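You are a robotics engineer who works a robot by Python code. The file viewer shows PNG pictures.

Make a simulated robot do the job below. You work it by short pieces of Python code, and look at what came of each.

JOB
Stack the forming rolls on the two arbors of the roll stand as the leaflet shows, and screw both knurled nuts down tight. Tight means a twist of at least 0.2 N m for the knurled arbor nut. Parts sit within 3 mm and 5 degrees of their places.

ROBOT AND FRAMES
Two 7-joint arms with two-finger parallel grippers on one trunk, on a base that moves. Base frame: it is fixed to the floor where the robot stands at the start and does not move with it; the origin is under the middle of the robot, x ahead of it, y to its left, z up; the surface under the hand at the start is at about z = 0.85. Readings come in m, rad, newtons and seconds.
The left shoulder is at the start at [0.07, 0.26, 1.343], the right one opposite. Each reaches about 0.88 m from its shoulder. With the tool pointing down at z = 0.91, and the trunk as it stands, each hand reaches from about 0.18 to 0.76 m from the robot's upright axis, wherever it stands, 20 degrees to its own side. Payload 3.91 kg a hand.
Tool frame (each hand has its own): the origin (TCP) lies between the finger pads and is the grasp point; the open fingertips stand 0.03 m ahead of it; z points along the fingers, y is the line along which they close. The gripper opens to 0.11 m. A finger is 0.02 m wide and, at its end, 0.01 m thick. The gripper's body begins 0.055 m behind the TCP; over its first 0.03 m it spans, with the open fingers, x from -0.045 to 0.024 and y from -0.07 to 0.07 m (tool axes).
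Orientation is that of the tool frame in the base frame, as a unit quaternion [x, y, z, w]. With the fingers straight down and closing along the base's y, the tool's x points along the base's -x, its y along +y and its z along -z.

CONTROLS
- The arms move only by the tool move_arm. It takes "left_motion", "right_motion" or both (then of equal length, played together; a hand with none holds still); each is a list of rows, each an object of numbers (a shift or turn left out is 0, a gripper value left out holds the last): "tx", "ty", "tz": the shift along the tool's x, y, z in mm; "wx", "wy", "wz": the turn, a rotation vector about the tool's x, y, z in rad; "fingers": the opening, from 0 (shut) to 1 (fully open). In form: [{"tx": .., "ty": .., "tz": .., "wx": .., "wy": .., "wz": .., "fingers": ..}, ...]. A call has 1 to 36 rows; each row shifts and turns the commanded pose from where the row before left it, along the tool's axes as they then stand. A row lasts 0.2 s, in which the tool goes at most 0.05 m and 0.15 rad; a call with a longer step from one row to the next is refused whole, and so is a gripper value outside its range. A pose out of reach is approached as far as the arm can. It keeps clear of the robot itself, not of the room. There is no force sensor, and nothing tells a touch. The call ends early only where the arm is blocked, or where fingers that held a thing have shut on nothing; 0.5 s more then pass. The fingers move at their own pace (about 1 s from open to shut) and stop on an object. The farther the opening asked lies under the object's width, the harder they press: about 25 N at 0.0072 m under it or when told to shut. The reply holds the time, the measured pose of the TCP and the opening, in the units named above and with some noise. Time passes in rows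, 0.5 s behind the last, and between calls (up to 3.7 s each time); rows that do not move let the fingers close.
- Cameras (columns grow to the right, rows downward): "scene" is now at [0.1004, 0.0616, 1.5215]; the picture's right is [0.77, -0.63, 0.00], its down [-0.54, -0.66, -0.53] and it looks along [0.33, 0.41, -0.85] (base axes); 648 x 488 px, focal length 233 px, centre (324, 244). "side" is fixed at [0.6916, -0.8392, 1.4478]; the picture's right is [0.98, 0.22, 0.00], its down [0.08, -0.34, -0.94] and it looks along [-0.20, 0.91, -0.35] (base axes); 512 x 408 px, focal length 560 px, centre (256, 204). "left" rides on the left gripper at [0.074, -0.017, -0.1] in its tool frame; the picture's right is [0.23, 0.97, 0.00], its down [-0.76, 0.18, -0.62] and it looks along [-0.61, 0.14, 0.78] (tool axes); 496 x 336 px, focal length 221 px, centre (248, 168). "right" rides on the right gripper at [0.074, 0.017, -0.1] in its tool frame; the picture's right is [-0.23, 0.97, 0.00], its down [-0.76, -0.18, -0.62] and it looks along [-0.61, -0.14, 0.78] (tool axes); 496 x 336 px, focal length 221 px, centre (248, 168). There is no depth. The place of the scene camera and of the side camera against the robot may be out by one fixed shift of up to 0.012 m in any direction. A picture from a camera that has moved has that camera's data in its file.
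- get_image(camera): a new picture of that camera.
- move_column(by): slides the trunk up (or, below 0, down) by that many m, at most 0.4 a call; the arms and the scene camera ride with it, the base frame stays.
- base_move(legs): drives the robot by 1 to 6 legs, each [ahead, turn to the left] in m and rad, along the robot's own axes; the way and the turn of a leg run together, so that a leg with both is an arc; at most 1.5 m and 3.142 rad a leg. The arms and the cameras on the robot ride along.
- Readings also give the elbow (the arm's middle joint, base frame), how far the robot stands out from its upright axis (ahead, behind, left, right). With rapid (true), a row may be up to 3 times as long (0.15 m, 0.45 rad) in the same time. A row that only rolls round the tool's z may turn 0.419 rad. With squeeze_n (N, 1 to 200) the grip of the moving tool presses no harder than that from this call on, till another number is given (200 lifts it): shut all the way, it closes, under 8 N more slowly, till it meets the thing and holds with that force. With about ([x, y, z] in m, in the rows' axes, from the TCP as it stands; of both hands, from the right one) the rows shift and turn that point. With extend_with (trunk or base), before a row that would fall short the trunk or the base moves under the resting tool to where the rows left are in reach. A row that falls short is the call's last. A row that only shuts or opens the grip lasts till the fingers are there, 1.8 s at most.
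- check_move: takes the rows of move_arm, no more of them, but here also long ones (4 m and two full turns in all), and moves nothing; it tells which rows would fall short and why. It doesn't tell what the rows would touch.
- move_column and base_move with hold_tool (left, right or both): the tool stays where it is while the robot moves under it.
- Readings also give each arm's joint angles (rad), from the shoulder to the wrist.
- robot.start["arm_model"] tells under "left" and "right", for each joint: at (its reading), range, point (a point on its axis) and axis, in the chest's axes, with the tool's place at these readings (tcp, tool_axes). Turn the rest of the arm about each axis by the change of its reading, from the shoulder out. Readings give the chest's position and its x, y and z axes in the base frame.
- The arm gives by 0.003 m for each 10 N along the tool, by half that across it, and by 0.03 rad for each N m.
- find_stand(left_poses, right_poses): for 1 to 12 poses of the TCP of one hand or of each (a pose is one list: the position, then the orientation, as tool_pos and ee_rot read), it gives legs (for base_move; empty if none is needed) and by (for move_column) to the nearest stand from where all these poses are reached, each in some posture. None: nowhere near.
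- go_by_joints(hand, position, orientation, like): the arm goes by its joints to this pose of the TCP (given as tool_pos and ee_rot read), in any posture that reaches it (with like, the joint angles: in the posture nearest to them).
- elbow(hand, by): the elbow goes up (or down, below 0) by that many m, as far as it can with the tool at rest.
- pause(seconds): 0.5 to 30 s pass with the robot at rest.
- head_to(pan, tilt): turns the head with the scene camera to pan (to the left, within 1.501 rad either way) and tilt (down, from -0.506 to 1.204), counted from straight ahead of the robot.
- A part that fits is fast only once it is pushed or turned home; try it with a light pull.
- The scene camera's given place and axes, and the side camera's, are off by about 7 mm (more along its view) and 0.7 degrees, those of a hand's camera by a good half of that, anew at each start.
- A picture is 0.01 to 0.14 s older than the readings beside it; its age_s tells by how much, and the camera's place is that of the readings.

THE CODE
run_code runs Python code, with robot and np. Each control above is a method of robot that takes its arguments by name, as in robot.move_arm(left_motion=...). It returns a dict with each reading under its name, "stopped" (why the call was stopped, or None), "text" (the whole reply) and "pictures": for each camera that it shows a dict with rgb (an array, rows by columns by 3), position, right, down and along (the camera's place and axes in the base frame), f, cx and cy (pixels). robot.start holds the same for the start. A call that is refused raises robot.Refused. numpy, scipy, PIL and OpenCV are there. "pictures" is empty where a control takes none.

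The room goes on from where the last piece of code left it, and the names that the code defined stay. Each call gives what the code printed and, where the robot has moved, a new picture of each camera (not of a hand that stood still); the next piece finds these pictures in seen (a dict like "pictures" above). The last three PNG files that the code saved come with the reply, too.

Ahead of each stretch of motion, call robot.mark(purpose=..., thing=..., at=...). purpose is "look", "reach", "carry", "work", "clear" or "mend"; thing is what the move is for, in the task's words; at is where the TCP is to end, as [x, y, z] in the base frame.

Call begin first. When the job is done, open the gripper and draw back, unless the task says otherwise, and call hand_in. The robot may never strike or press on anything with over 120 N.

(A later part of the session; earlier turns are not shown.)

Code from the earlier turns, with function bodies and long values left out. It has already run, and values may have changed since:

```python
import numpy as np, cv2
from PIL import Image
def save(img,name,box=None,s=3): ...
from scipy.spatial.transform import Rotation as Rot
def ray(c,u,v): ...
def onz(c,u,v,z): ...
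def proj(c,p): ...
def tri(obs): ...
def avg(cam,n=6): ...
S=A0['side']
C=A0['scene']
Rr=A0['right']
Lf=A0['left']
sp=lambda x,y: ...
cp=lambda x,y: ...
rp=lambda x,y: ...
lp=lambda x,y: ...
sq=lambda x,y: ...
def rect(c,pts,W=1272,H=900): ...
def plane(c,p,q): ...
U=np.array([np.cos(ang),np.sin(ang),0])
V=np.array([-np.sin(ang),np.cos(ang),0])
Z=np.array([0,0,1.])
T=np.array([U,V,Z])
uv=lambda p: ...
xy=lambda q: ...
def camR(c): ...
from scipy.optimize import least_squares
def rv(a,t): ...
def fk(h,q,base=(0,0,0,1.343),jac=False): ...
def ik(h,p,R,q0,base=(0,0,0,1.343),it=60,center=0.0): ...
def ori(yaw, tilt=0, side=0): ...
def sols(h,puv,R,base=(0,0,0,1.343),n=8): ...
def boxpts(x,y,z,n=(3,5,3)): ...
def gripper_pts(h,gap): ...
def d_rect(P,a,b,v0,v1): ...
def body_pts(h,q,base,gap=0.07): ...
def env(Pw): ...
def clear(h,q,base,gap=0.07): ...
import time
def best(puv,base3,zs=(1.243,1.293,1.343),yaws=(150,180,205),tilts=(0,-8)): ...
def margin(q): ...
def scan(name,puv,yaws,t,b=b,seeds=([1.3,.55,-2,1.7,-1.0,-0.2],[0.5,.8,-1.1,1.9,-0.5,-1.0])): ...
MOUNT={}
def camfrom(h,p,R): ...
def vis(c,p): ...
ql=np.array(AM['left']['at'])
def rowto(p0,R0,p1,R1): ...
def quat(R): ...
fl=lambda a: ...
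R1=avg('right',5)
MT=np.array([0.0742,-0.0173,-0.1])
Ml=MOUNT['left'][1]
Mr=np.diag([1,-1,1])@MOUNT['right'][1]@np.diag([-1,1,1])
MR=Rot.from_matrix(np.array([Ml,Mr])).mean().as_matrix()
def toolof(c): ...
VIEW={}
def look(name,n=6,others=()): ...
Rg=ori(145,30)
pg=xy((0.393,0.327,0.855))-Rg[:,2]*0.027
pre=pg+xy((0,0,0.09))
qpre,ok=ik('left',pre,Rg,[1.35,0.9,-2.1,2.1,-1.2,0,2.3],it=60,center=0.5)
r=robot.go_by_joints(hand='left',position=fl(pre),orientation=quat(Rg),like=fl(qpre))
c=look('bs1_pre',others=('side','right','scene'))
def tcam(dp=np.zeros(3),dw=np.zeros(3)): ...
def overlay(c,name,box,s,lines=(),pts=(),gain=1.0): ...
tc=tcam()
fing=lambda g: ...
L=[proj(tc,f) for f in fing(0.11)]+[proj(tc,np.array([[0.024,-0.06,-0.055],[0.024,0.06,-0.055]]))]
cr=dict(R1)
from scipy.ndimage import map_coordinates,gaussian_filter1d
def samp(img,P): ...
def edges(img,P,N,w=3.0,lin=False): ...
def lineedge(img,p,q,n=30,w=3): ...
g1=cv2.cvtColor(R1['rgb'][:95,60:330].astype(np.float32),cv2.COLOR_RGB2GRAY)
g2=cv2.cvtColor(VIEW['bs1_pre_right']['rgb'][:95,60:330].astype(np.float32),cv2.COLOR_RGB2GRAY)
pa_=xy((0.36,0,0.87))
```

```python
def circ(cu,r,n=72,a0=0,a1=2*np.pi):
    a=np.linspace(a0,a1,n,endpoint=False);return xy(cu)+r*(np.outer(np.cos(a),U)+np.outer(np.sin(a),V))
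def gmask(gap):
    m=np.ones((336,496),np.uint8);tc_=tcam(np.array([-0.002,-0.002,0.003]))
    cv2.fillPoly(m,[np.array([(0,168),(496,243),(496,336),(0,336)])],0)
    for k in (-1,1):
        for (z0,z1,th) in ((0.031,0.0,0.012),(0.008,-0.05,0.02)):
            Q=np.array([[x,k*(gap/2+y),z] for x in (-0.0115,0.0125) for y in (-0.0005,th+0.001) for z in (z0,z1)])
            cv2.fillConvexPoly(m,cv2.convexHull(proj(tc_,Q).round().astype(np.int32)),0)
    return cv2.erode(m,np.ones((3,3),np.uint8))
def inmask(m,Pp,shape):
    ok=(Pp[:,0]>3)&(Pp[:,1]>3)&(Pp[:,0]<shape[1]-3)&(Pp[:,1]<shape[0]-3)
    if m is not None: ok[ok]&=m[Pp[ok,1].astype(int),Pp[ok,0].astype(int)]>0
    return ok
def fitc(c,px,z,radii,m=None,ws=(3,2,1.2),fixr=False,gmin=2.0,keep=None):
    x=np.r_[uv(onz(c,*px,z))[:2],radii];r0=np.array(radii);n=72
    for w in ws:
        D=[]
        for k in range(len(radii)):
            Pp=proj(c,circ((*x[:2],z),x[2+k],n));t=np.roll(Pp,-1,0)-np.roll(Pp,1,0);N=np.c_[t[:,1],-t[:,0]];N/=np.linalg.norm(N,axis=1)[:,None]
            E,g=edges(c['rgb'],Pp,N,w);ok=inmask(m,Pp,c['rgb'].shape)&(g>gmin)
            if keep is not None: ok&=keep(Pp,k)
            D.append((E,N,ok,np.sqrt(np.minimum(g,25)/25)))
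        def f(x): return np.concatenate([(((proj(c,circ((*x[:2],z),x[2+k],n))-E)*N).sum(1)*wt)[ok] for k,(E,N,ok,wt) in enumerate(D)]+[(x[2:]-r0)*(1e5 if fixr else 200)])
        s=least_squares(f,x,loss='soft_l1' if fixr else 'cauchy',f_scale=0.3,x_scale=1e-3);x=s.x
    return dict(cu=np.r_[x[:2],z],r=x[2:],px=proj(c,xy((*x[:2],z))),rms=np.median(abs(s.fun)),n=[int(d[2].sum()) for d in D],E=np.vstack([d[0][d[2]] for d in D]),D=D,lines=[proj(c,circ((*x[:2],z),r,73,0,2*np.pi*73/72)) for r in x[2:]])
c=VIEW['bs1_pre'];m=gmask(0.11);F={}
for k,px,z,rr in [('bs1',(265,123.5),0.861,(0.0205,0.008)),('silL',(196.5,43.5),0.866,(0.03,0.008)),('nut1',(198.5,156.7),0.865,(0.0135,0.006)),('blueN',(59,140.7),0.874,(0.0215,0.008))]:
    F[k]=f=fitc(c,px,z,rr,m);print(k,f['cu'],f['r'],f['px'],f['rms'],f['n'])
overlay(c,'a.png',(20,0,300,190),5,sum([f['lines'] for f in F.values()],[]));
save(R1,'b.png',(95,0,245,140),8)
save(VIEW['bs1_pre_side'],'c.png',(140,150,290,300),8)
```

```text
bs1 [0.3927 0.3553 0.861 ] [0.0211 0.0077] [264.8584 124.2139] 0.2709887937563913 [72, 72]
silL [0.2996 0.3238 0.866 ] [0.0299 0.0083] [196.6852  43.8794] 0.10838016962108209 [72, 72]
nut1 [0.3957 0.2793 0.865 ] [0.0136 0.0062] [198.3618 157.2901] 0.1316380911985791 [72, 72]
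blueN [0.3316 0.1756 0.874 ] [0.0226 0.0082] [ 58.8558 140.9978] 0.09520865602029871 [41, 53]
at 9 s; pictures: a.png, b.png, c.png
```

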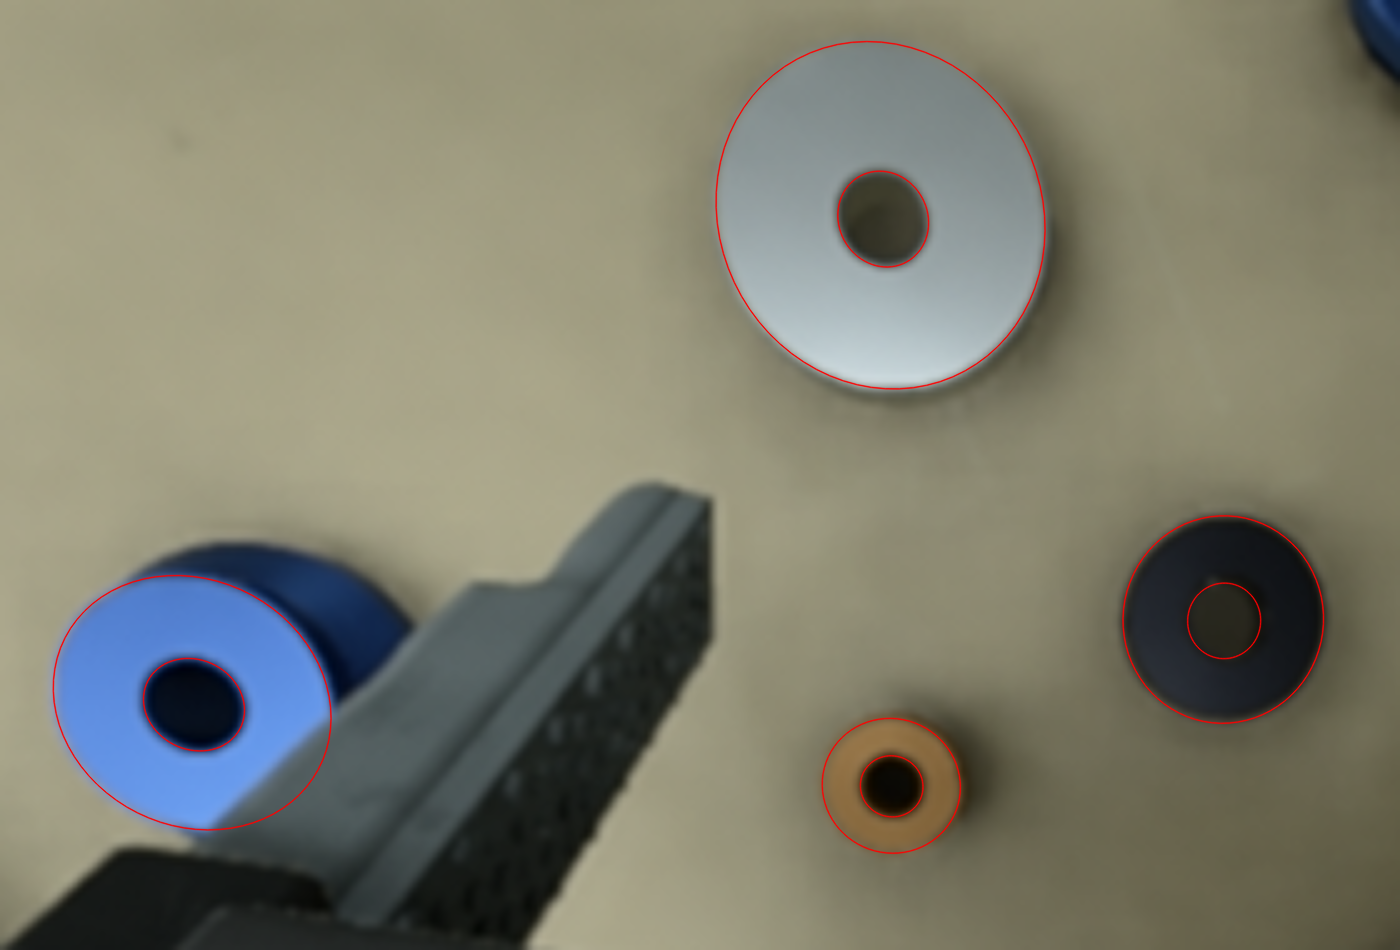

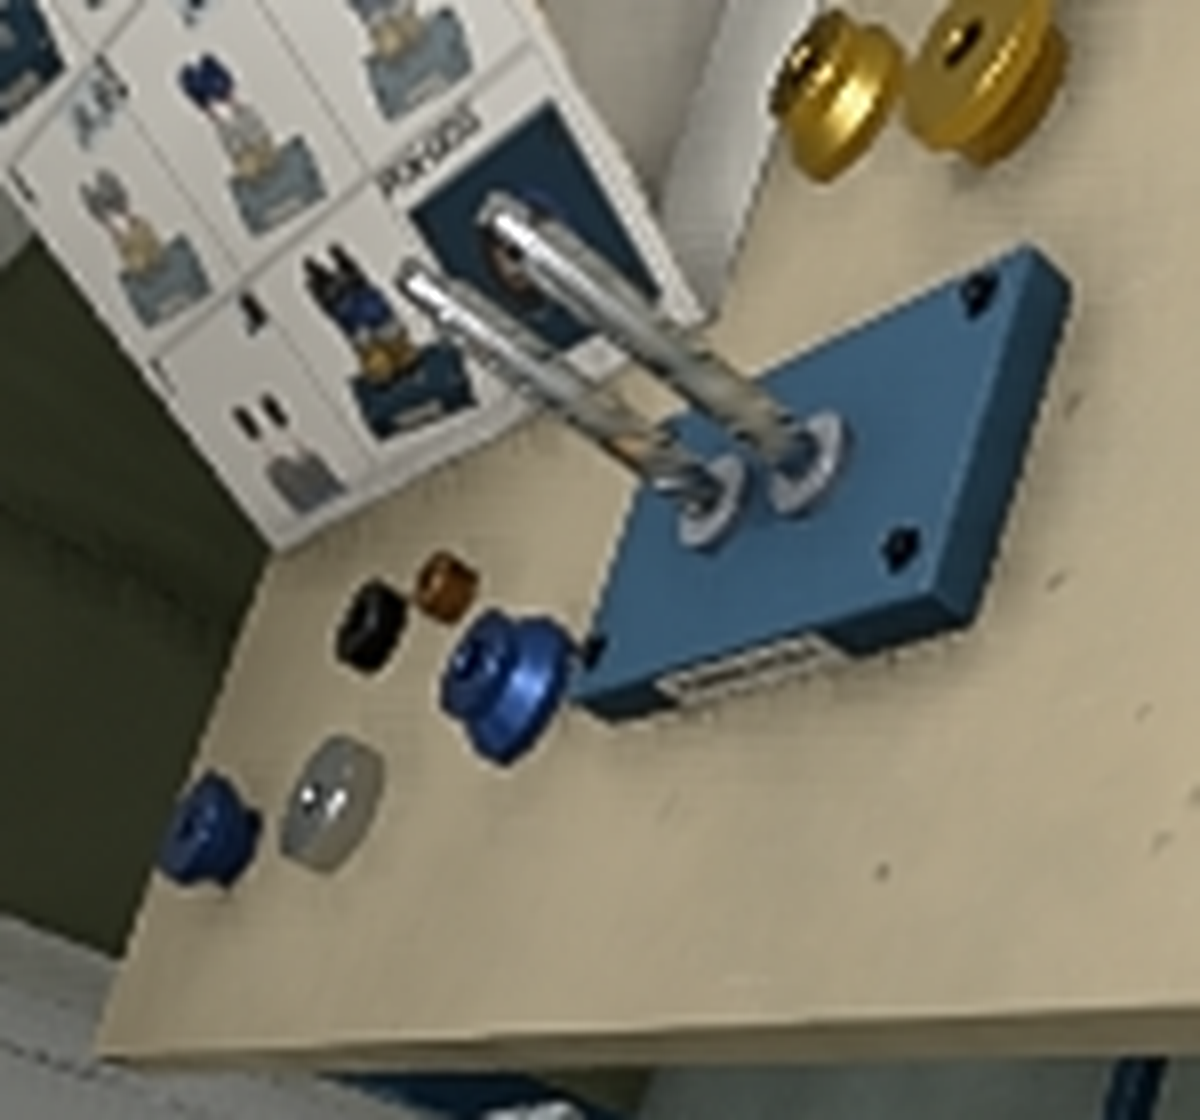

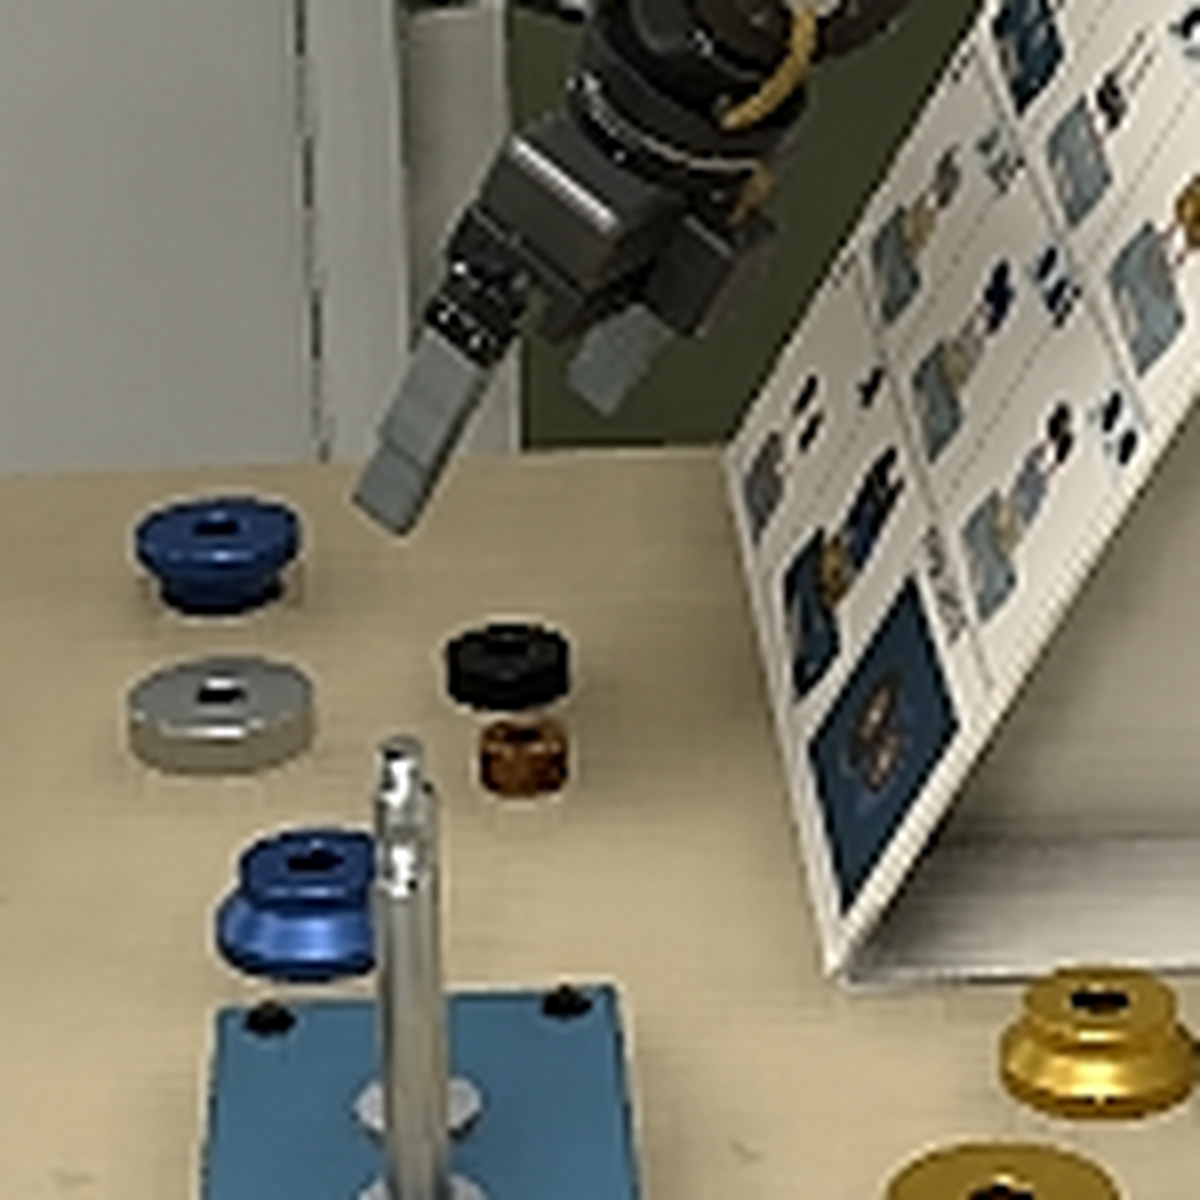

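```python
VIEW['start_right']=Rr;VIEW['start_scene']=C
OBS={} # (view,point)->(px,sigma)
def add(view,box,s,sig=0.5,**pts):
    for k,p in pts.items(): OBS[(view,k)]=(np.array([box[0]+p[0]/s,box[1]+p[1]/s]),sig)
add('start_side',(140,150),8,blueW=(216,527),silL=(220,693),bs1=(507,650),nut1=(523,735),blueN=(314,860),goldN=(1099,998),lBR=(832,975),lBL=(723,455),sFL=(270,1016),sBL=(566,1000),pFL=(220,1010),pBL=(614,987),topL=(399,747))
add('start_side',(140,190),5,goldW=(626,549),bl1=(956,439),bl2=(1163,540),nut2=(1134,425),topR=(252,322),colR=(262,553),colL=(261,490),sFR=(157,646),sBR=(370,633),pFR=(118,671),pBR=(410,656),tFR=(122,716),tBR=(412,699),silS=(993,230),bs2=(889,75))
add('start_side',(120,100),4,0.7,lTR=(774,238),lTL=(645,77))
add('park_right',(95,0),8,blueW=(197,832),silL=(318,797),bs1=(362,618),nut1=(433,580),blueN=(470,657),goldN=(803,68),goldW=(962,40),lBL=(275,553),lBR=(706,325),pFR=(935,588),pBR=(1028,243),pFL=(575,698),tFR=(972,622),tBR=(1073,290),sFR=(899,547),sBR=(976,292),sFL=(592,651),colR=(806,460),colL=(712,500),topR=(490,205),topL=(408,272))
add('start_right',(230,0),4,goldW=(347,449),goldN=(548,413),bl2=(453,690),topR=(296,259),topL=(426,180),colR=(257,205),colL=(362,138),lBR=(612,236),sFR=(111,200),sBR=(189,340),sBL=(508,145),pFR=(73,187),pBR=(176,373),pBL=(544,152))
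add('start_scene',(240,120),5,goldW=(831,770),goldN=(703,645),bl1=(783,541),bl2=(945,538),nut2=(826,460),topR=(768,906),topL=(670,850),colR=(722,963),colL=(637,915),lBR=(573,694),lTR=(771,240),sBL=(574,809),sBR=(845,960),sFR=(791,1088),pBL=(566,783),pBR=(875,953),pFR=(803,1128))
for k,(x,y) in dict(goldW=(1195,404),goldN=(997,360),lBR=(945,492),lBL=(213,573),sBL=(1111,631),pBL=(1067,603)).items(): OBS[('start',k)]=(np.array(lp(x,y)[1:]),0.5)
for k,f in F.items(): OBS[('bs1_pre',k)]=(f['px'],0.2)
add('bs1_pre',(290,120),7,0.6,lBL=(1048,38))
f=fitc(Lf,(193,4),0.865,(0.0135,0.006),m);print(f['px'],f['n'],f['r']);OBS[('start','nut1')]=(f['px'],0.4)
# points fixed to the left tool, seen by other cameras: (view, toolview, point, px, sigma)
TOBS=[('start_side','bs1_pre',(0.01,0.056,0.03),(140+567/8,150+380/8),0.6),('start_side','bs1_pre',(-0.01,0.056,0.03),(140+608/8,150+416/8),0.6),
      ('start_side','bs1_pre',(0.01,-0.063,0.03),(140+352/8,150+498/8),0.8),('start_side','bs1_pre',(-0.01,-0.062,0.03),(140+402/8,150+535/8),0.8),
      ('start_side','start',(0.01,0.056,0.03),(60+1018/6,741/6),0.6),('start_side','start',(-0.01,0.056,0.03),(60+1064/6,743/6),0.6)]
FT=np.array([(30+925/7,80+138/7),(30+926/7,80+335/7),(290+323/7,120+119/7),(290+237/7,120+277/7)])
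VIEW['start']['read']=np.array([0.3225,0.4862,1.1646]);VIEW['bs1_pre']['read']=np.array([0.2781,0.4324,0.9682])
def kind(v): 
    for k in ('side','right','scene'):
        if v.endswith('_'+k): return k
    return 'left'
def mk(c,pos,M,fs=1.0):
    d=dict(c);d.update(position=pos,right=M[:,0],down=M[:,1],along=M[:,2],f=c['f']*fs);return d
RV=lambda w:Rot.from_rotvec(w).as_matrix()
EST={};PRI={'silS':(0.737,0.28,None),'bs2':(0.732,0.51,None),'lTL':(0.632,0.55,None)}
def camest(v,X=None):
    X=EST if X is None else X
    c=VIEW[v];k=kind(v);e=X['cam_'+k];M=Rot.from_matrix(camR(c)).as_matrix();n=X.get('v_'+v,np.zeros(6))
    if k=='left':
        p,R=toolest(v,X);return mk(c,p+R@(MT+e[:3]),R@RV(e[3:6])@MR,1+e[6])
    return mk(c,c['position']+M@e[:3]+n[:3],RV(n[3:])@M@RV(e[3:6]),1+e[6])
def toolest(v,X=None):
    X=EST if X is None else X
    n=X.get('v_'+v,None);p,R=VIEW[v]['tool']
    if n is None: return (p+VIEW[v].get('read',p))/2,R
    return p+n[:3],RV(n[3:])@R
SAMEZ=[('silS','silL'),('bs2','bs1'),('bl1','bs1'),('bl2','bs1'),('nut2','nut1'),('lTL','lTR'),('topL','topR'),('colL','colR'),('sFL','sBR'),('sBL','sBR'),('sFR','sBR'),('pFL','pBR'),('pBL','pBR'),('pFR','pBR'),('tFR','tBR'),('lBL','lBR'),('goldN','goldW'),('blueN','blueW')]
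SAMEUV=[('topL','colL'),('topR','colR'),('pFR','tFR'),('pBR','tBR')]
HOBS=[] # held round things: (view, px, radius-based point in nominal camera) -> y=0
def BA(show=True):
    views=sorted({v for v,_ in OBS});pts=sorted({k for _,k in OBS})
    for k in ('left','right','side','scene'): EST.setdefault('cam_'+k,np.zeros(7))
    EST.setdefault('gap',np.array([0.112]))
    for v in views:
        if kind(v) in('left','right'): EST.setdefault('v_'+v,np.zeros(6))
    for k in pts:
        if k not in EST:
            o=[(VIEW[v],*OBS[(v,kk)][0]) for v,kk in OBS if kk==k]
            EST[k]=uv(tri(o)[0]) if len(o)>1 else uv(onz(*o[0],1.108 if k=='lTL' else 0.862))
    names=[k for k in EST];sz=[len(EST[k]) for k in names];ix=np.r_[0,np.cumsum(sz)]
    un=lambda x:{k:x[ix[i]:ix[i+1]] for i,k in enumerate(names)}
    byv={v:[k for vv,k in OBS if vv==v] for v in views}
    def f(x,rep=False):
        X=un(x);r=[];cams={v:camest(v,X) for v in views}
        for v in views:
            ks=byv[v];e=(proj(cams[v],np.array([X[k] for k in ks])@T)-np.array([OBS[(v,k)][0] for k in ks]))
            sg=np.array([OBS[(v,k)][1] for k in ks]);r.append((e/sg[:,None]).ravel())
            if rep: print(v,'rms',round(np.sqrt((e**2).mean()),2),[(k,ee.round(1)) for k,ee,s_ in zip(ks,e,sg) if abs(ee).max()>2.2*s_],(X['v_'+v]*1000).round(1) if 'v_'+v in X else '')
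            if 'v_'+v in X:
                n=X['v_'+v];r.append(n/np.r_[[0.0008]*3,[0.0015]*3])
                if 'read' in VIEW[v]: r.append((VIEW[v]['tool'][0]+n[:3]-VIEW[v]['read'])/0.0008)
        for v,tv,pt,px,sg in TOBS:
            p,R=toolest(tv,X);r.append((proj(cams[v],p+R@np.array(pt))-px)/sg)
        e=X['cam_left'];tc_=tcam(e[:3],e[3:6]);tc_['f']*=1+e[6];g=X['gap'][0]/2
        r.append(((proj(tc_,np.array([[.01,-g,.03],[-.01,-g,.03],[.01,g,.03],[-.01,g,.03]]))-FT)/0.7).ravel());r.append((X['gap']-0.11)/0.003)
        for k,(a,b_) in dict(left=(0.003,0.005),right=(0.003,0.005),side=(0.009,0.009),scene=(0.009,0.009)).items(): r.append(X['cam_'+k]/np.r_[[a]*3,[b_]*3,FSIG])
        r.append([(X[a][2]-X[b_][2])/0.0002 for a,b_ in SAMEZ if a in X and b_ in X])
        for a,b_ in SAMEUV: r.append((X[a][:2]-X[b_][:2])/0.0001)
        return np.concatenate(r)
    s=least_squares(f,np.concatenate([EST[k] for k in names]),loss='soft_l1',f_scale=1.5,x_scale=1e-3,max_nfev=15)
    EST.update({k:v.copy() for k,v in un(s.x).items()});sd=un(np.sqrt(np.diag(np.linalg.pinv(s.jac.T@s.jac))));f(s.x,True)
    for k in names:
        if not k.startswith('v_') and (show is True or k in show or k=='cam_left'): print(k,(EST[k]*1000).round(1),'+-',(sd[k]*1000).round(1))
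FSIG=0.004
t0=time.time();BA();print(time.time()-t0)
```

```text
[191.9412   3.8602] [38, 40] [0.0129 0.0061]
bs1_pre rms 0.17 [] [-0.7  0.1 -0.2 -0.   0.   0.3]
park_right rms 0.56 [('topR', array([0.4, 1.5]))] [-1.1 -0.3 -1.2 -0.6  0.5  0.7]
start rms 0.6 [('nut1', array([-0.9,  1. ]))] [-0.2  1.3 -2.2  1.3  0.2 -0. ]
start_right rms 0.48 [] [-1.3 -0.7 -0.8 -0.9  1.   0.1]
start_scene rms 0.55 [('bl2', array([-0.1, -1.2])), ('pFR', array([1.6, 0.5]))] 
start_side rms 0.59 [('sFL', array([0. , 1.2])), ('pFL', array([0.1, 1.4])), ('bl1', array([-1.2,  0.6])), ('pFR', array([0.3, 1.2])), ('tBR', array([-0.3, -1.3])), ('bs2', array([0.2, 1.3]))] 
cam_left [-3.4 -0.5  1.2 -1.1 -0.1 -0.2  0.9] +- [1.  0.8 1.4 3.2 3.3 2.7 3.8]
cam_right [-1.   0.1  1.1 -0.3 -0.8 -1.   0.5] +- [1.6 1.7 2.1 2.7 2.4 2.7 3.4]
cam_side [-0.4 -0.3  0.6  0.4 -0.1  1.   0.6] +- [3.9 3.7 5.4 2.7 2.7 2.8 3.6]
cam_scene [ 3.  -3.4 -0.1  2.3  2.  -1.4 -0.1] +- [3.8 4.  4.  5.3 5.2 4.9 3.8]
gap [112.7] +- [1.4]
bl1 [665.2  60.5 856.1] +- [2.8 2.5 1.6]
bl2 [730.8 -36.3 856.2] +- [2.3 1.8 1.6]
blueN [332.8 173.9 870.2] +- [0.8 1.2 1.5]
blueW [295.9 438.1 870.2] +- [1.6 5.  1.5]
bs1 [394.1 354.4 856.3] +- [0.7 0.9 1.6]
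bs2 [733.1 497.  858.6] +- [ 4.4 16.5  4.6]
colL [362.9  28.2 869.2] +- [1.  1.2 1.6]
colR [363.  -24.8 869.2] +- [1.1 1.1 1.6]
goldN [547.3  68.8 869.1] +- [1.3 1.3 1.5]
goldW [507.3 -36.1 869.2] +- [1.4 1.3 1.5]
lBL [479.3 550.2 848.1] +- [1.2 2.  1.6]
lBR [479.2 126.7 848.2] +- [1.1 1.3 1.5]
lTL [ 629.1  553.8 1108.5] +- [ 3.5 16.2  2.9]
lTR [ 632.3  126.8 1108.5] +- [2.3 3.8 2.9]
nut1 [397.1 277.6 857.5] +- [0.7 0.8 1.8]
nut2 [747.4  61.4 857.5] +- [2.6 2.8 1.8]
pBL [415.4  99.8 864.6] +- [1.2 1.4 1.5]
pBR [417.5 -98.7 864.6] +- [1.3 1.2 1.5]
pFL [308.8  88.6 864.7] +- [1.3 4.1 1.5]
pFR [ 308.7 -100.8  864.6] +- [1.2 1.5 1.5]
sBL [401.9  86.3 867.6] +- [1.1 1.3 1.5]
sBR [403.4 -83.4 867.6] +- [1.3 1.2 1.5]
sFL [322.7  78.6 867.7] +- [1.3 4.2 1.5]
sFR [322.7 -83.9 867.6] +- [1.2 1.3 1.5]
silL [300.2 322.7 861.1] +- [0.9 0.8 1.8]
silS [738.2 270.  861.1] +- [2.7 6.  1.8]
tBR [417.6 -98.7 848.5] +- [1.3 1.3 1.7]
tFR [ 309.  -100.1  848.5] +- [1.2 1.6 1.7]
topL [362.9  28.2 971.8] +- [1.  1.2 1.4]
topR [362.5 -24.9 971.8] +- [1.1 1.1 1.4]
2.0444705486297607
at 9 s; pictures: none, as the robot has not moved
```

```python
def fitcyl(c,cu,r,t,z0,m=None,keep=None,ws=(2.5,1.5,1.0),r2=None):
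    x=np.r_[cu[:2],r,t,r if r2 is None else r2];a=np.linspace(0,2*np.pi,60,endpoint=False)+0.02
    def hull(x): return np.vstack([proj(c,circ((*x[:2],z0),x[2],180)),proj(c,circ((*x[:2],z0+x[3]),x[2] if r2 is None else x[4],180))])
    N=np.c_[np.cos(a)*0.6,np.sin(a)];N/=np.linalg.norm(N,axis=1)[:,None]
    for w in ws:
        H=hull(x);Pp=H[(H@N.T).argmax(0)];E,g=edges(c['rgb'],Pp,N,w);ok=g>3
        if keep is not None: ok&=keep(Pp)
        s=least_squares(lambda x:((hull(x)@N.T).max(0)-(E*N).sum(1))[ok],x,loss='soft_l1',f_scale=0.3,x_scale=1e-3);x=s.x
    return dict(x=x,rms=np.median(abs(s.fun)),top=proj(c,xy((*x[:2],z0+x[3]))),bot=proj(c,xy((*x[:2],z0))),lines=[hull(x)[:180],hull(x)[180:]])
Sc=camest('start_side');FS={}
for k,r_,t_,r2 in [('bs1',.021,.012,None),('bs2',.021,.012,None),('bl1',.03,.012,None),('bl2',.03,.012,None),('silL',.03,.016,None),('silS',.021,.016,None),('nut1',.0135,.015,None),('nut2',.0135,.015,None),('goldN',.028,.024,.021),('blueN',.029,.024,.022),('goldW',.023,.024,.03),('blueW',.021,.024,.029)]:
    FS[k]=f=fitcyl(Sc,EST[k],r_,t_,0.8455,r2=r2);print(k,(f['x']*1000).round(1),f['rms'].round(2),f['top'].round(1),OBS[('start_side',k)][0])
overlay(S,'a.png',(145,195,395,325),6,sum([f['lines'] for f in FS.values()],[]));
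```

```text
bs1 [393.1 349.7  20.   13.6  21. ] 0.06 [203.4 231.1] [203.375 231.25 ]
bs2 [736.2 510.   20.7  12.   21. ] 0.08 [318. 205.] [317.8 205. ]
bl1 [667.   56.4  29.9  12.9  30. ] 0.08 [331.3 278.3] [331.2 277.8]
bl2 [731.2 -39.5  29.8  13.3  30. ] 0.08 [372.9 298.5] [372.6 298. ]
silL [300.6 318.   29.4  15.9  30. ] 0.07 [167.6 236.7] [167.5   236.625]
silS [737.8 269.6  20.8  15.8  21. ] 0.1 [338.8 236.6] [338.6 236. ]
nut1 [396.  273.8  11.8  19.   13.5] 0.17 [205.2 241. ] [205.375 241.875]
nut2 [748.3  57.6  13.   16.   13.5] 0.07 [367.1 274.8] [366.8 275. ]
goldN [548.6  67.4  27.6  19.2  26.3] 0.11 [277.4 276.3] [277.375 274.75 ]
blueN [332.  172.8  27.8  26.3  19.8] 0.13 [178.7 257.3] [179.25 257.5 ]
goldW [508.5 -36.6  23.   22.6  29.8] 0.06 [265.3 300.1] [265.2 299.8]
blueW [295.9 440.6  19.9  24.7  28. ] 0.06 [167.2 216. ] [167.    215.875]
at 9 s; pictures: a.png
```

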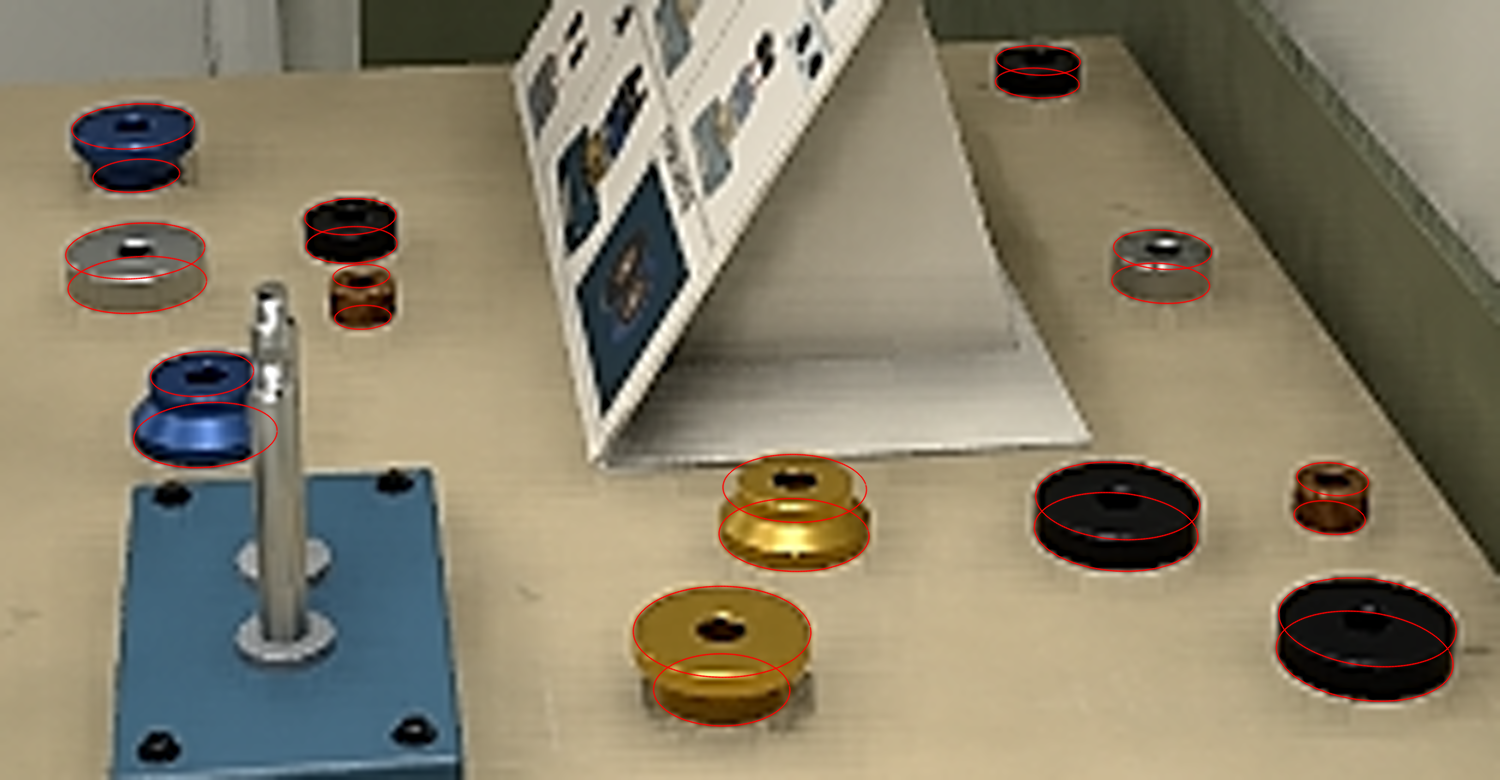

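```python
for k in ('bs1','bs2','bl1','bl2','silL','silS','nut2','goldW','blueW'): OBS[('start_side',k)]=(FS[k]['top'],0.3)
for key in list(OBS):
    if key[1][0] in 'pt' and not key[1].startswith('top'): OBS[key]=(OBS[key][0],0.9)
EST['table']=np.array([0.846])
HGT=dict(bs1=(0.013,0.0007),silL=(0.016,0.0007),nut1=(0.016,0.0007),goldW=(0.0235,0.0015),blueW=(0.0245,0.0015),tBR=(0,0.001),lBR=(0.001,0.0015))
import inspect
def extra(X):
    r=[(X[k][2]-X['table'][0]-h)/s for k,(h,s) in HGT.items()]
    r+=list((X['sFL']+X['sBR']-X['sFR']-X['sBL'])[:2]/0.0002)+list((X['pFL']+X['pBR']-X['pFR']-X['pBL'])[:2]/0.0005)+list((X['sFL']+X['sBR']-X['colL']-X['colR'])[:2]/0.0004)
    e=X['cam_left'];tc_=tcam(e[:3],e[3:6]);tc_['f']*=1+e[6]
    for px,zt in HOBS:
        o,d=ray(tc_,*px);r.append((o+d*(zt-o[2])/d[2])[1]/0.0003)
    return np.array(r)
def BA(show=True,verbose=True):
    views=sorted({v for v,_ in OBS});pts=sorted({k for _,k in OBS})
    for v in views:
        if kind(v) in('left','right'): EST.setdefault('v_'+v,np.zeros(6))
    for k in pts:
        if k not in EST:
            o=[(camest(v),*OBS[(v,kk)][0]) for v,kk in OBS if kk==k]
            EST[k]=uv(tri(o)[0]) if len(o)>1 else uv(onz(*o[0],0.862))
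    names=[k for k in EST];sz=[len(EST[k]) for k in names];ix=np.r_[0,np.cumsum(sz)]
    un=lambda x:{k:x[ix[i]:ix[i+1]] for i,k in enumerate(names)}
    byv={v:[k for vv,k in OBS if vv==v] for v in views}
    PX={v:np.array([OBS[(v,k)][0] for k in byv[v]]) for v in views};SG={v:np.array([OBS[(v,k)][1] for k in byv[v]]) for v in views};cache={}
    def cam(v,X):
        key=(v,X['cam_'+kind(v)].tobytes(),X['v_'+v].tobytes() if 'v_'+v in X else 0)
        if key not in cache: cache[key]=camest(v,X)
        return cache[key]
    def f(x,rep=False):
        X=un(x);r=[];cams={v:cam(v,X) for v in views}
        for v in views:
            ks=byv[v];e=(proj(cams[v],np.array([X[k] for k in ks])@T)-PX[v]);sg=SG[v];r.append((e/sg[:,None]).ravel())
            if rep: print(v,'rms',round(np.sqrt((e**2).mean()),2),[(k,ee.round(1)) for k,ee,s_ in zip(ks,e,sg) if abs(ee).max()>2.5*s_],(X['v_'+v]*1000).round(1) if 'v_'+v in X else '')
            if 'v_'+v in X:
                n=X['v_'+v];r.append(n/np.r_[[0.0008]*3,[0.0012]*3])
                if 'read' in VIEW[v]: r.append((VIEW[v]['tool'][0]+n[:3]-VIEW[v]['read'])/0.0006)
        for v,tv,pt,px,sg in TOBS:
            p,R=toolest(tv,X);r.append((proj(cams[v],p+R@np.array(pt))-px)/sg)
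        e=X['cam_left'];tc_=tcam(e[:3],e[3:6]);tc_['f']*=1+e[6];g=X['gap'][0]/2
        r.append(((proj(tc_,np.array([[.01,-g,.03],[-.01,-g,.03],[.01,g,.03],[-.01,g,.03]]))-FT)/1.0).ravel());r.append((X['gap']-0.11)/0.003)
        for k,(a,b_) in dict(left=(0.003,0.005),right=(0.003,0.005),side=(0.009,0.009),scene=(0.009,0.009)).items(): r.append(X['cam_'+k]/np.r_[[a]*3,[b_]*3,FSIG])
        r.append([(X[a][2]-X[b_][2])/0.0002 for a,b_ in SAMEZ if a in X and b_ in X])
        for a,b_ in SAMEUV: r.append((X[a][:2]-X[b_][:2])/0.0001)
        r.append(extra(X))
        return np.concatenate(r)
    s=least_squares(f,np.concatenate([EST[k] for k in names]),loss='soft_l1',f_scale=1.5,x_scale=1e-3,max_nfev=25)
    EST.update({k:v.copy() for k,v in un(s.x).items()});sd=un(np.sqrt(np.diag(np.linalg.pinv(s.jac.T@s.jac))));f(s.x,verbose);print('cost',s.cost,len(s.fun),len(s.x))
    for k in names:
        if not k.startswith('v_') and (show is True or k in show or k in('cam_left','table','gap')): print(k,(EST[k]*1000).round(1),'+-',(sd[k]*1000).round(1))
BA(['bs1','topL','topR','colL','cam_side'])
from scipy.spatial.transform import Slerp
from scipy.interpolate import PchipInterpolator
ST=dict(p=pre.copy(),R=Rg.copy(),g=1.0,q=np.array(r['left_joint angles']),r=r,base=[0,0,0,1.343])
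def path(wps,step=0.04,rot=0.13,blend=0.03,g=None,ease=True):
    # wps: list of (p,R); corners are rounded; returns list of (p,R,fingers)
    Pw=[ST['p']]+[w[0] for w in wps];Rw=[ST['R']]+[w[1] for w in wps]
    d=[max(np.linalg.norm(b_-a)/step,np.linalg.norm(Rot.from_matrix(A.T@B).as_rotvec())/rot,1e-3) for a,b_,A,B in zip(Pw,Pw[1:],Rw,Rw[1:])]
    s=np.r_[0,np.cumsum(d)];sl=Slerp(s,Rot.from_matrix(np.array(Rw)));Pw=np.array(Pw)
    lin=lambda t:np.array([np.interp(t,s,Pw[:,k]) for k in range(3)])
    def pos(t):
        for i in range(1,len(s)-1):
            w=min(blend/step,d[i-1]/2,d[i]/2)
            if w>0 and abs(t-s[i])<w:
                a=(t-s[i]+w)/(2*w);return (1-a)**2*lin(s[i]-w)+2*a*(1-a)*Pw[i]+a*a*lin(s[i]+w)
        return lin(t)
    n=int(np.ceil(s[-1]+(1.0 if ease and s[-1]>1 else 0)));w=np.ones(n)
    if ease and n>2: w[0]=w[-1]=0.5
    ts=np.minimum(np.cumsum(w)/w.sum()*s[-1],s[-1])
    return [(pos(t),sl(t).as_matrix(),g) for t in ts]
def rows_of(L):
    p,R=ST['p'],ST['R'];out=[]
    for p1,R1_,g in L:
        row=rowto(p,R,p1,R1_)
        if g is not None: row['fingers']=float(g)
        out.append(row);p,R=p1,R1_
    return out
def note(r):
    ST['r']=r;ST['q']=np.array(r['left_joint angles']);ST['base'][3]=r['chest position'][2]
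    Rm=Rot.from_quat(r['left_ee_rot']).as_matrix()
    print('t',r['time_s'],'stopped',r['stopped'],'uv',uv(r['left_tool_pos']),'err mm',(uv(np.array(r['left_tool_pos'])-ST['p'])*1000).round(1),'rot err',Rot.from_matrix(ST['R'].T@Rm).as_rotvec().round(3),'gap',r['left_finger_gap'],'q',ST['q'].round(2),'elbow',uv(r['left_elbow']).round(3),'chest',r['chest position'][2])
    std=set(robot.start.keys())
    for k in r:
        if k not in std: print('  >>',k,r[k])
def run(L,**kw):
    for i in range(0,len(L),36):
        r=robot.move_arm(left_motion=rows_of(L[i:i+36]),**kw);ST['p'],ST['R']=L[i:i+36][-1][:2];note(r)
        if r['stopped']: raise RuntimeError(r['text'])
    return r
def chk(L): 
    k=int(np.ceil(len(L)/36));return robot.check_move(left_motion=rows_of(L[::-1][::k][::-1]))['text']
def look(name,n=6,others=()):
    c=avg('left',n);c['tool']=toolof(c);c['read']=np.array(ST['r']['left_tool_pos']);c['cmd']=(ST['p'].copy(),ST['R'].copy());c['gapv']=ST['r']['left_finger_gap'];c['q']=ST['q'].copy();VIEW[name]=c
    for o in others: VIEW[name+'_'+o]=avg(o,4)
    print(name,'cam-cmd',(uv(c['tool'][0]-ST['p'])*1000).round(1),Rot.from_matrix(ST['R'].T@c['tool'][1]).as_rotvec().round(4))
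    return camest(name)
def sim(L,gap=0.07,every=1):
    q=ST['q'].copy();out=[]
    for p,R,_ in L:
        q,ok=ik('left',p,R,q,ST['base'],it=30);out.append(np.r_[clear('left',q,ST['base'],gap),margin(q),ok])
    out=np.array(out);print('min grip-leaf, grip-wall, arm-leaf, arm-wall, margin, ok',out.min(0).round(3),'q end',q.round(2));return q
GP=np.array([-0.003,0,0.0275]) # roll's middle in the tool frame for the tilted grasp
ctr=EST['bs1'].copy();ctr[2]=EST['table'][0]+0.008
pg=xy(ctr)-Rg@GP
L=path([(pg+0.02*Z,Rg)],step=0.025,g=0.065/0.11);print(chk(L+[(pg,Rg,None)]));sim(L+[(pg,Rg,None)])
print('lowest corner above table',(pg+Rg@[-0.01,0,0.03])[2]-EST['table'][0])
```

```text
bs1_pre rms 0.03 [] [-0.6  0.3 -0.   0.  -0.   0.1]
park_right rms 0.39 [] [-0.5 -0.6 -0.7 -0.3  0.6 -0.1]
start rms 0.18 [] [ 0.1  0.1 -1.7  0.5  0.3  0.3]
start_right rms 0.37 [] [-0.7 -0.4 -0.4 -0.7  0.9  0.1]
start_scene rms 0.31 [] 
start_side rms 0.3 [('bs2', array([-0. ,  0.9]))] 
cost 43.7963703860147 306 144
cam_left [-4.6 -1.3  2.7 -3.6  1.2 -1.8  1.8] +- [1.  0.6 1.3 2.8 3.1 2.6 3.9]
cam_side [ 0.2 -0.9  1.8  0.6 -0.2  3.6  1.1] +- [3.3 3.2 5.2 2.3 2.4 2.2 3.6]
gap [112.1] +- [1.2]
bs1 [393.9 353.5 858.7] +- [0.6 0.7 1.2]
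colL [363.1  26.3 872.2] +- [0.8 0.9 1.3]
topL [363.1  26.3 974.1] +- [0.8 0.9 1.2]
topR [363.2 -26.3 974.1] +- [0.9 0.9 1.2]
table [845.7] +- [1.2]
every row is in reach
min grip-leaf, grip-wall, arm-leaf, arm-wall, margin, ok [0.033 0.301 0.048 0.235 0.144 1.   ] q end [ 1.42  0.93 -2.33  1.85 -1.17 -0.01  2.18]
lowest corner above table 0.0023349364905388414
at 9 s; pictures: scene, side
```

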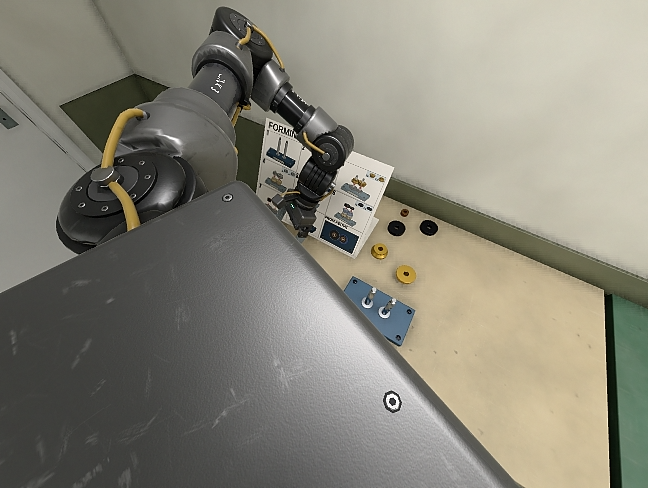

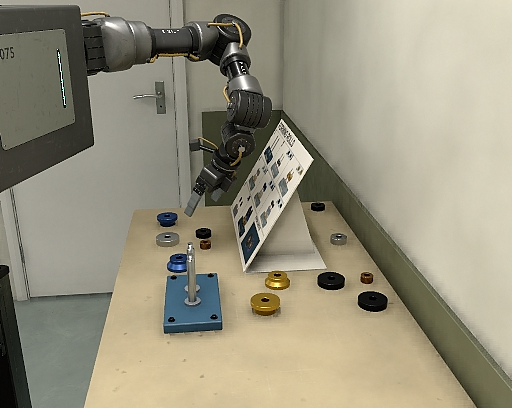

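```python
robot.mark(purpose='reach',thing='small black forming roll',at=fl(pg))
L=path([(pg+0.012*Z,Rg)],step=0.025,g=0.062/0.11);r=run(L)
c=look('bs1_near',others=('side',));m=gmask(0.062);F={}
for k,rr in [('bs1',(0.0205,)),('silL',(0.03,0.008)),('nut1',(0.0135,0.006)),('blueN',(0.0225,0.008))]:
    px=proj(c,xy(EST[k]))
    try:
        F[k]=f=fitc(c,px,EST[k][2],rr,m);print(k,f['cu'],f['r'],f['px']-px,f['rms'],f['n'])
    except Exception as e: print(k,e)
overlay(c,'a.png',(0,0,400,230),3,sum([f['lines'] for f in F.values()],[]));
p,R=toolest('bs1_near');Sc=camest('start_side')
overlay(VIEW['bs1_near_side'],'b.png',(170,190,250,260),12,[proj(Sc,f@R.T+p) for f in fing(0.064)]);
```

```text
t 10.7 stopped None uv [0.4028 0.348  0.8895] err mm [-0.2  0.9 -1.6] rot err [ 0.003  0.003 -0.   ] gap 0.0622 q [ 1.44  0.96 -2.3   1.88 -1.21 -0.01  2.19] elbow [0.464 0.429 1.292] chest 1.3418
  >> left joints allow a turn about the tool's z of [5.236, -0.873]
bs1_near cam-cmd [ 1.1  0.1 -1.5] [0.003  0.0012 0.0008]
bs1 [0.3954 0.3551 0.8587] [0.0211] [2.9536 1.1133] 0.17726070069846425 [72]
silL [0.3011 0.323  0.8613] [0.0304 0.0087] [ 0.8302 -0.221 ] 0.11677691482729298 [39, 49]
nut1 [0.3969 0.2783 0.8612] [0.0135 0.006 ] [0. 0.] 0.0 [0, 0]
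blueN [0.3336 0.1761 0.8713] [0.0225 0.008 ] [0. 0.] 0.0 [0, 0]
at 11 s; pictures: scene, left, side, a.png, b.png
```

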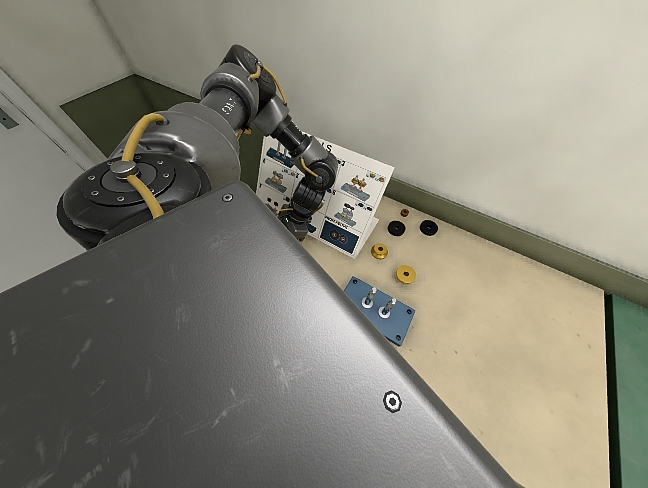

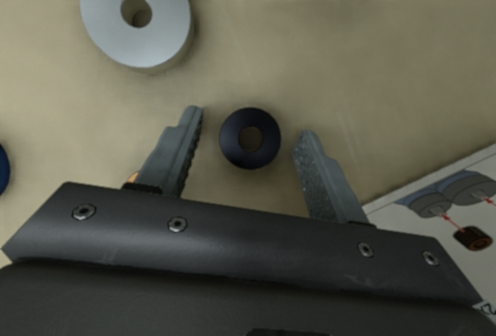

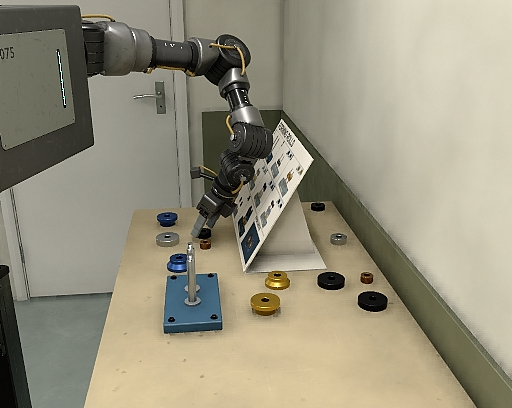

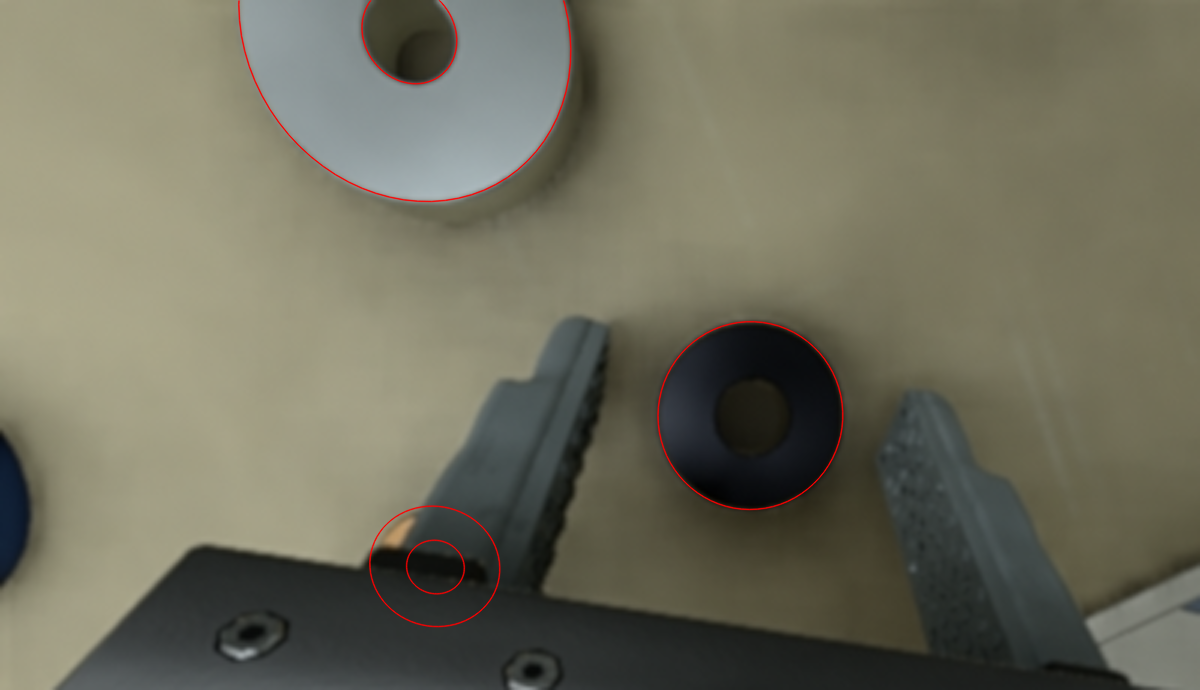

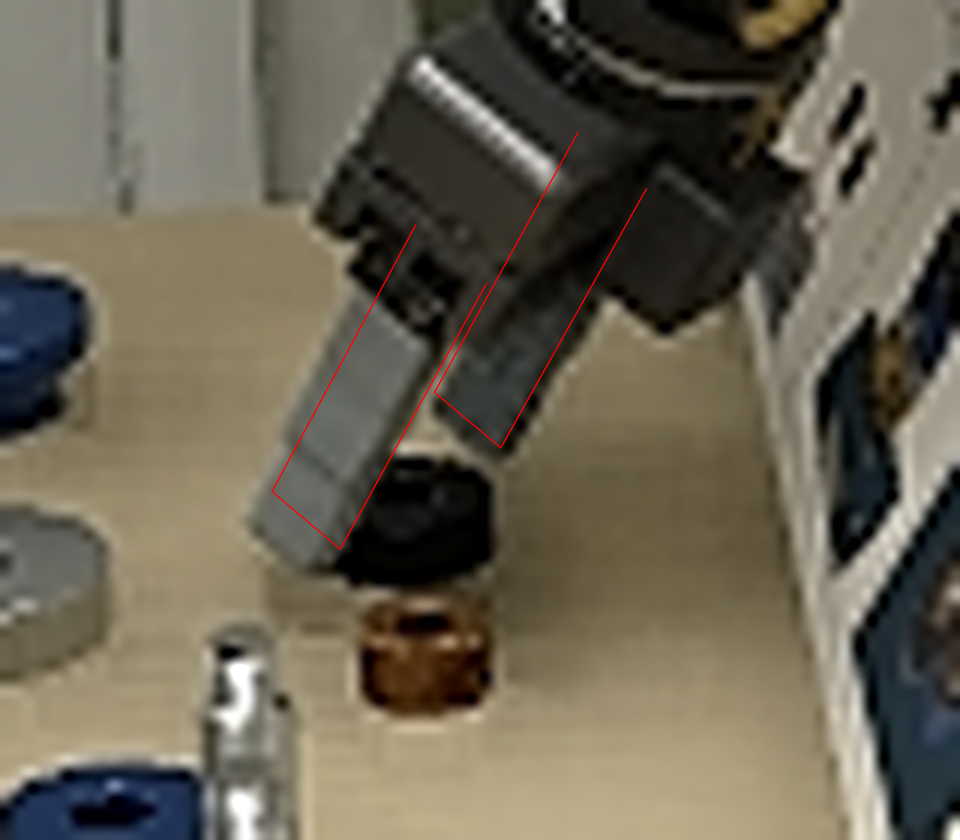

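```python
overlay(c,'a.png',(170,95,330,185),9,gain=1.6);
p,R=toolest('bs1_pre')
overlay(VIEW['bs1_pre_side'],'b.png',(170,160,250,230),12,[proj(Sc,f@R.T+p) for f in fing(0.112)]);
p,R=toolest('start');pr=np.array([0.3167,0.0140,1.2542]);Rr_=np.diag([-1.,1,-1])
overlay(S,'c.png',(105,80,250,155),10,[proj(Sc,f@R.T+p) for f in fing(0.112)]+[proj(Sc,f@Rr_.T+pr) for f in fing(0.112)]);
print(r['text'])
```

```text
time_s: 10.7
left_tool_pos: [0.2676, 0.4602, 0.8895]
left_ee_rot: [0.134, 0.956, 0.035, -0.258]
left_finger_gap: 0.0622
left_joint angles: [1.44, 0.956, -2.304, 1.881, -1.213, -0.009, 2.189]
left_elbow: [0.2993, 0.5567, 1.2917]
right_tool_pos: [0.2186, -0.3609, 1.0227]
right_ee_rot: [0.814, 0.206, 0.39, -0.378]
right_finger_gap: 0.1102
right_joint angles: [-0.119, 1.723, -1.408, 2.272, 0.562, 0.442, -2.056]
right_elbow: [0.0778, -0.6375, 1.3702]
left joints allow a turn about the tool's z of: [5.236, -0.873]
trunk travel left (down, up): [-0.853, 0.087]
robot x, y, heading: [-0.0018, -0.0005, 0.003]
stands out: [0.464, 0.284, 0.639, 0.708]
chest position: [0.0001, 0.0002, 1.3418]
chest axes: [[1.0, 0.0, 0.0], [0.0, 1.0, 0.0001], [0.0, -0.0001, 1.0]]
head pan, tilt: [0.885, 1.016]
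at 11 s; pictures: a.png, b.png, c.png
```

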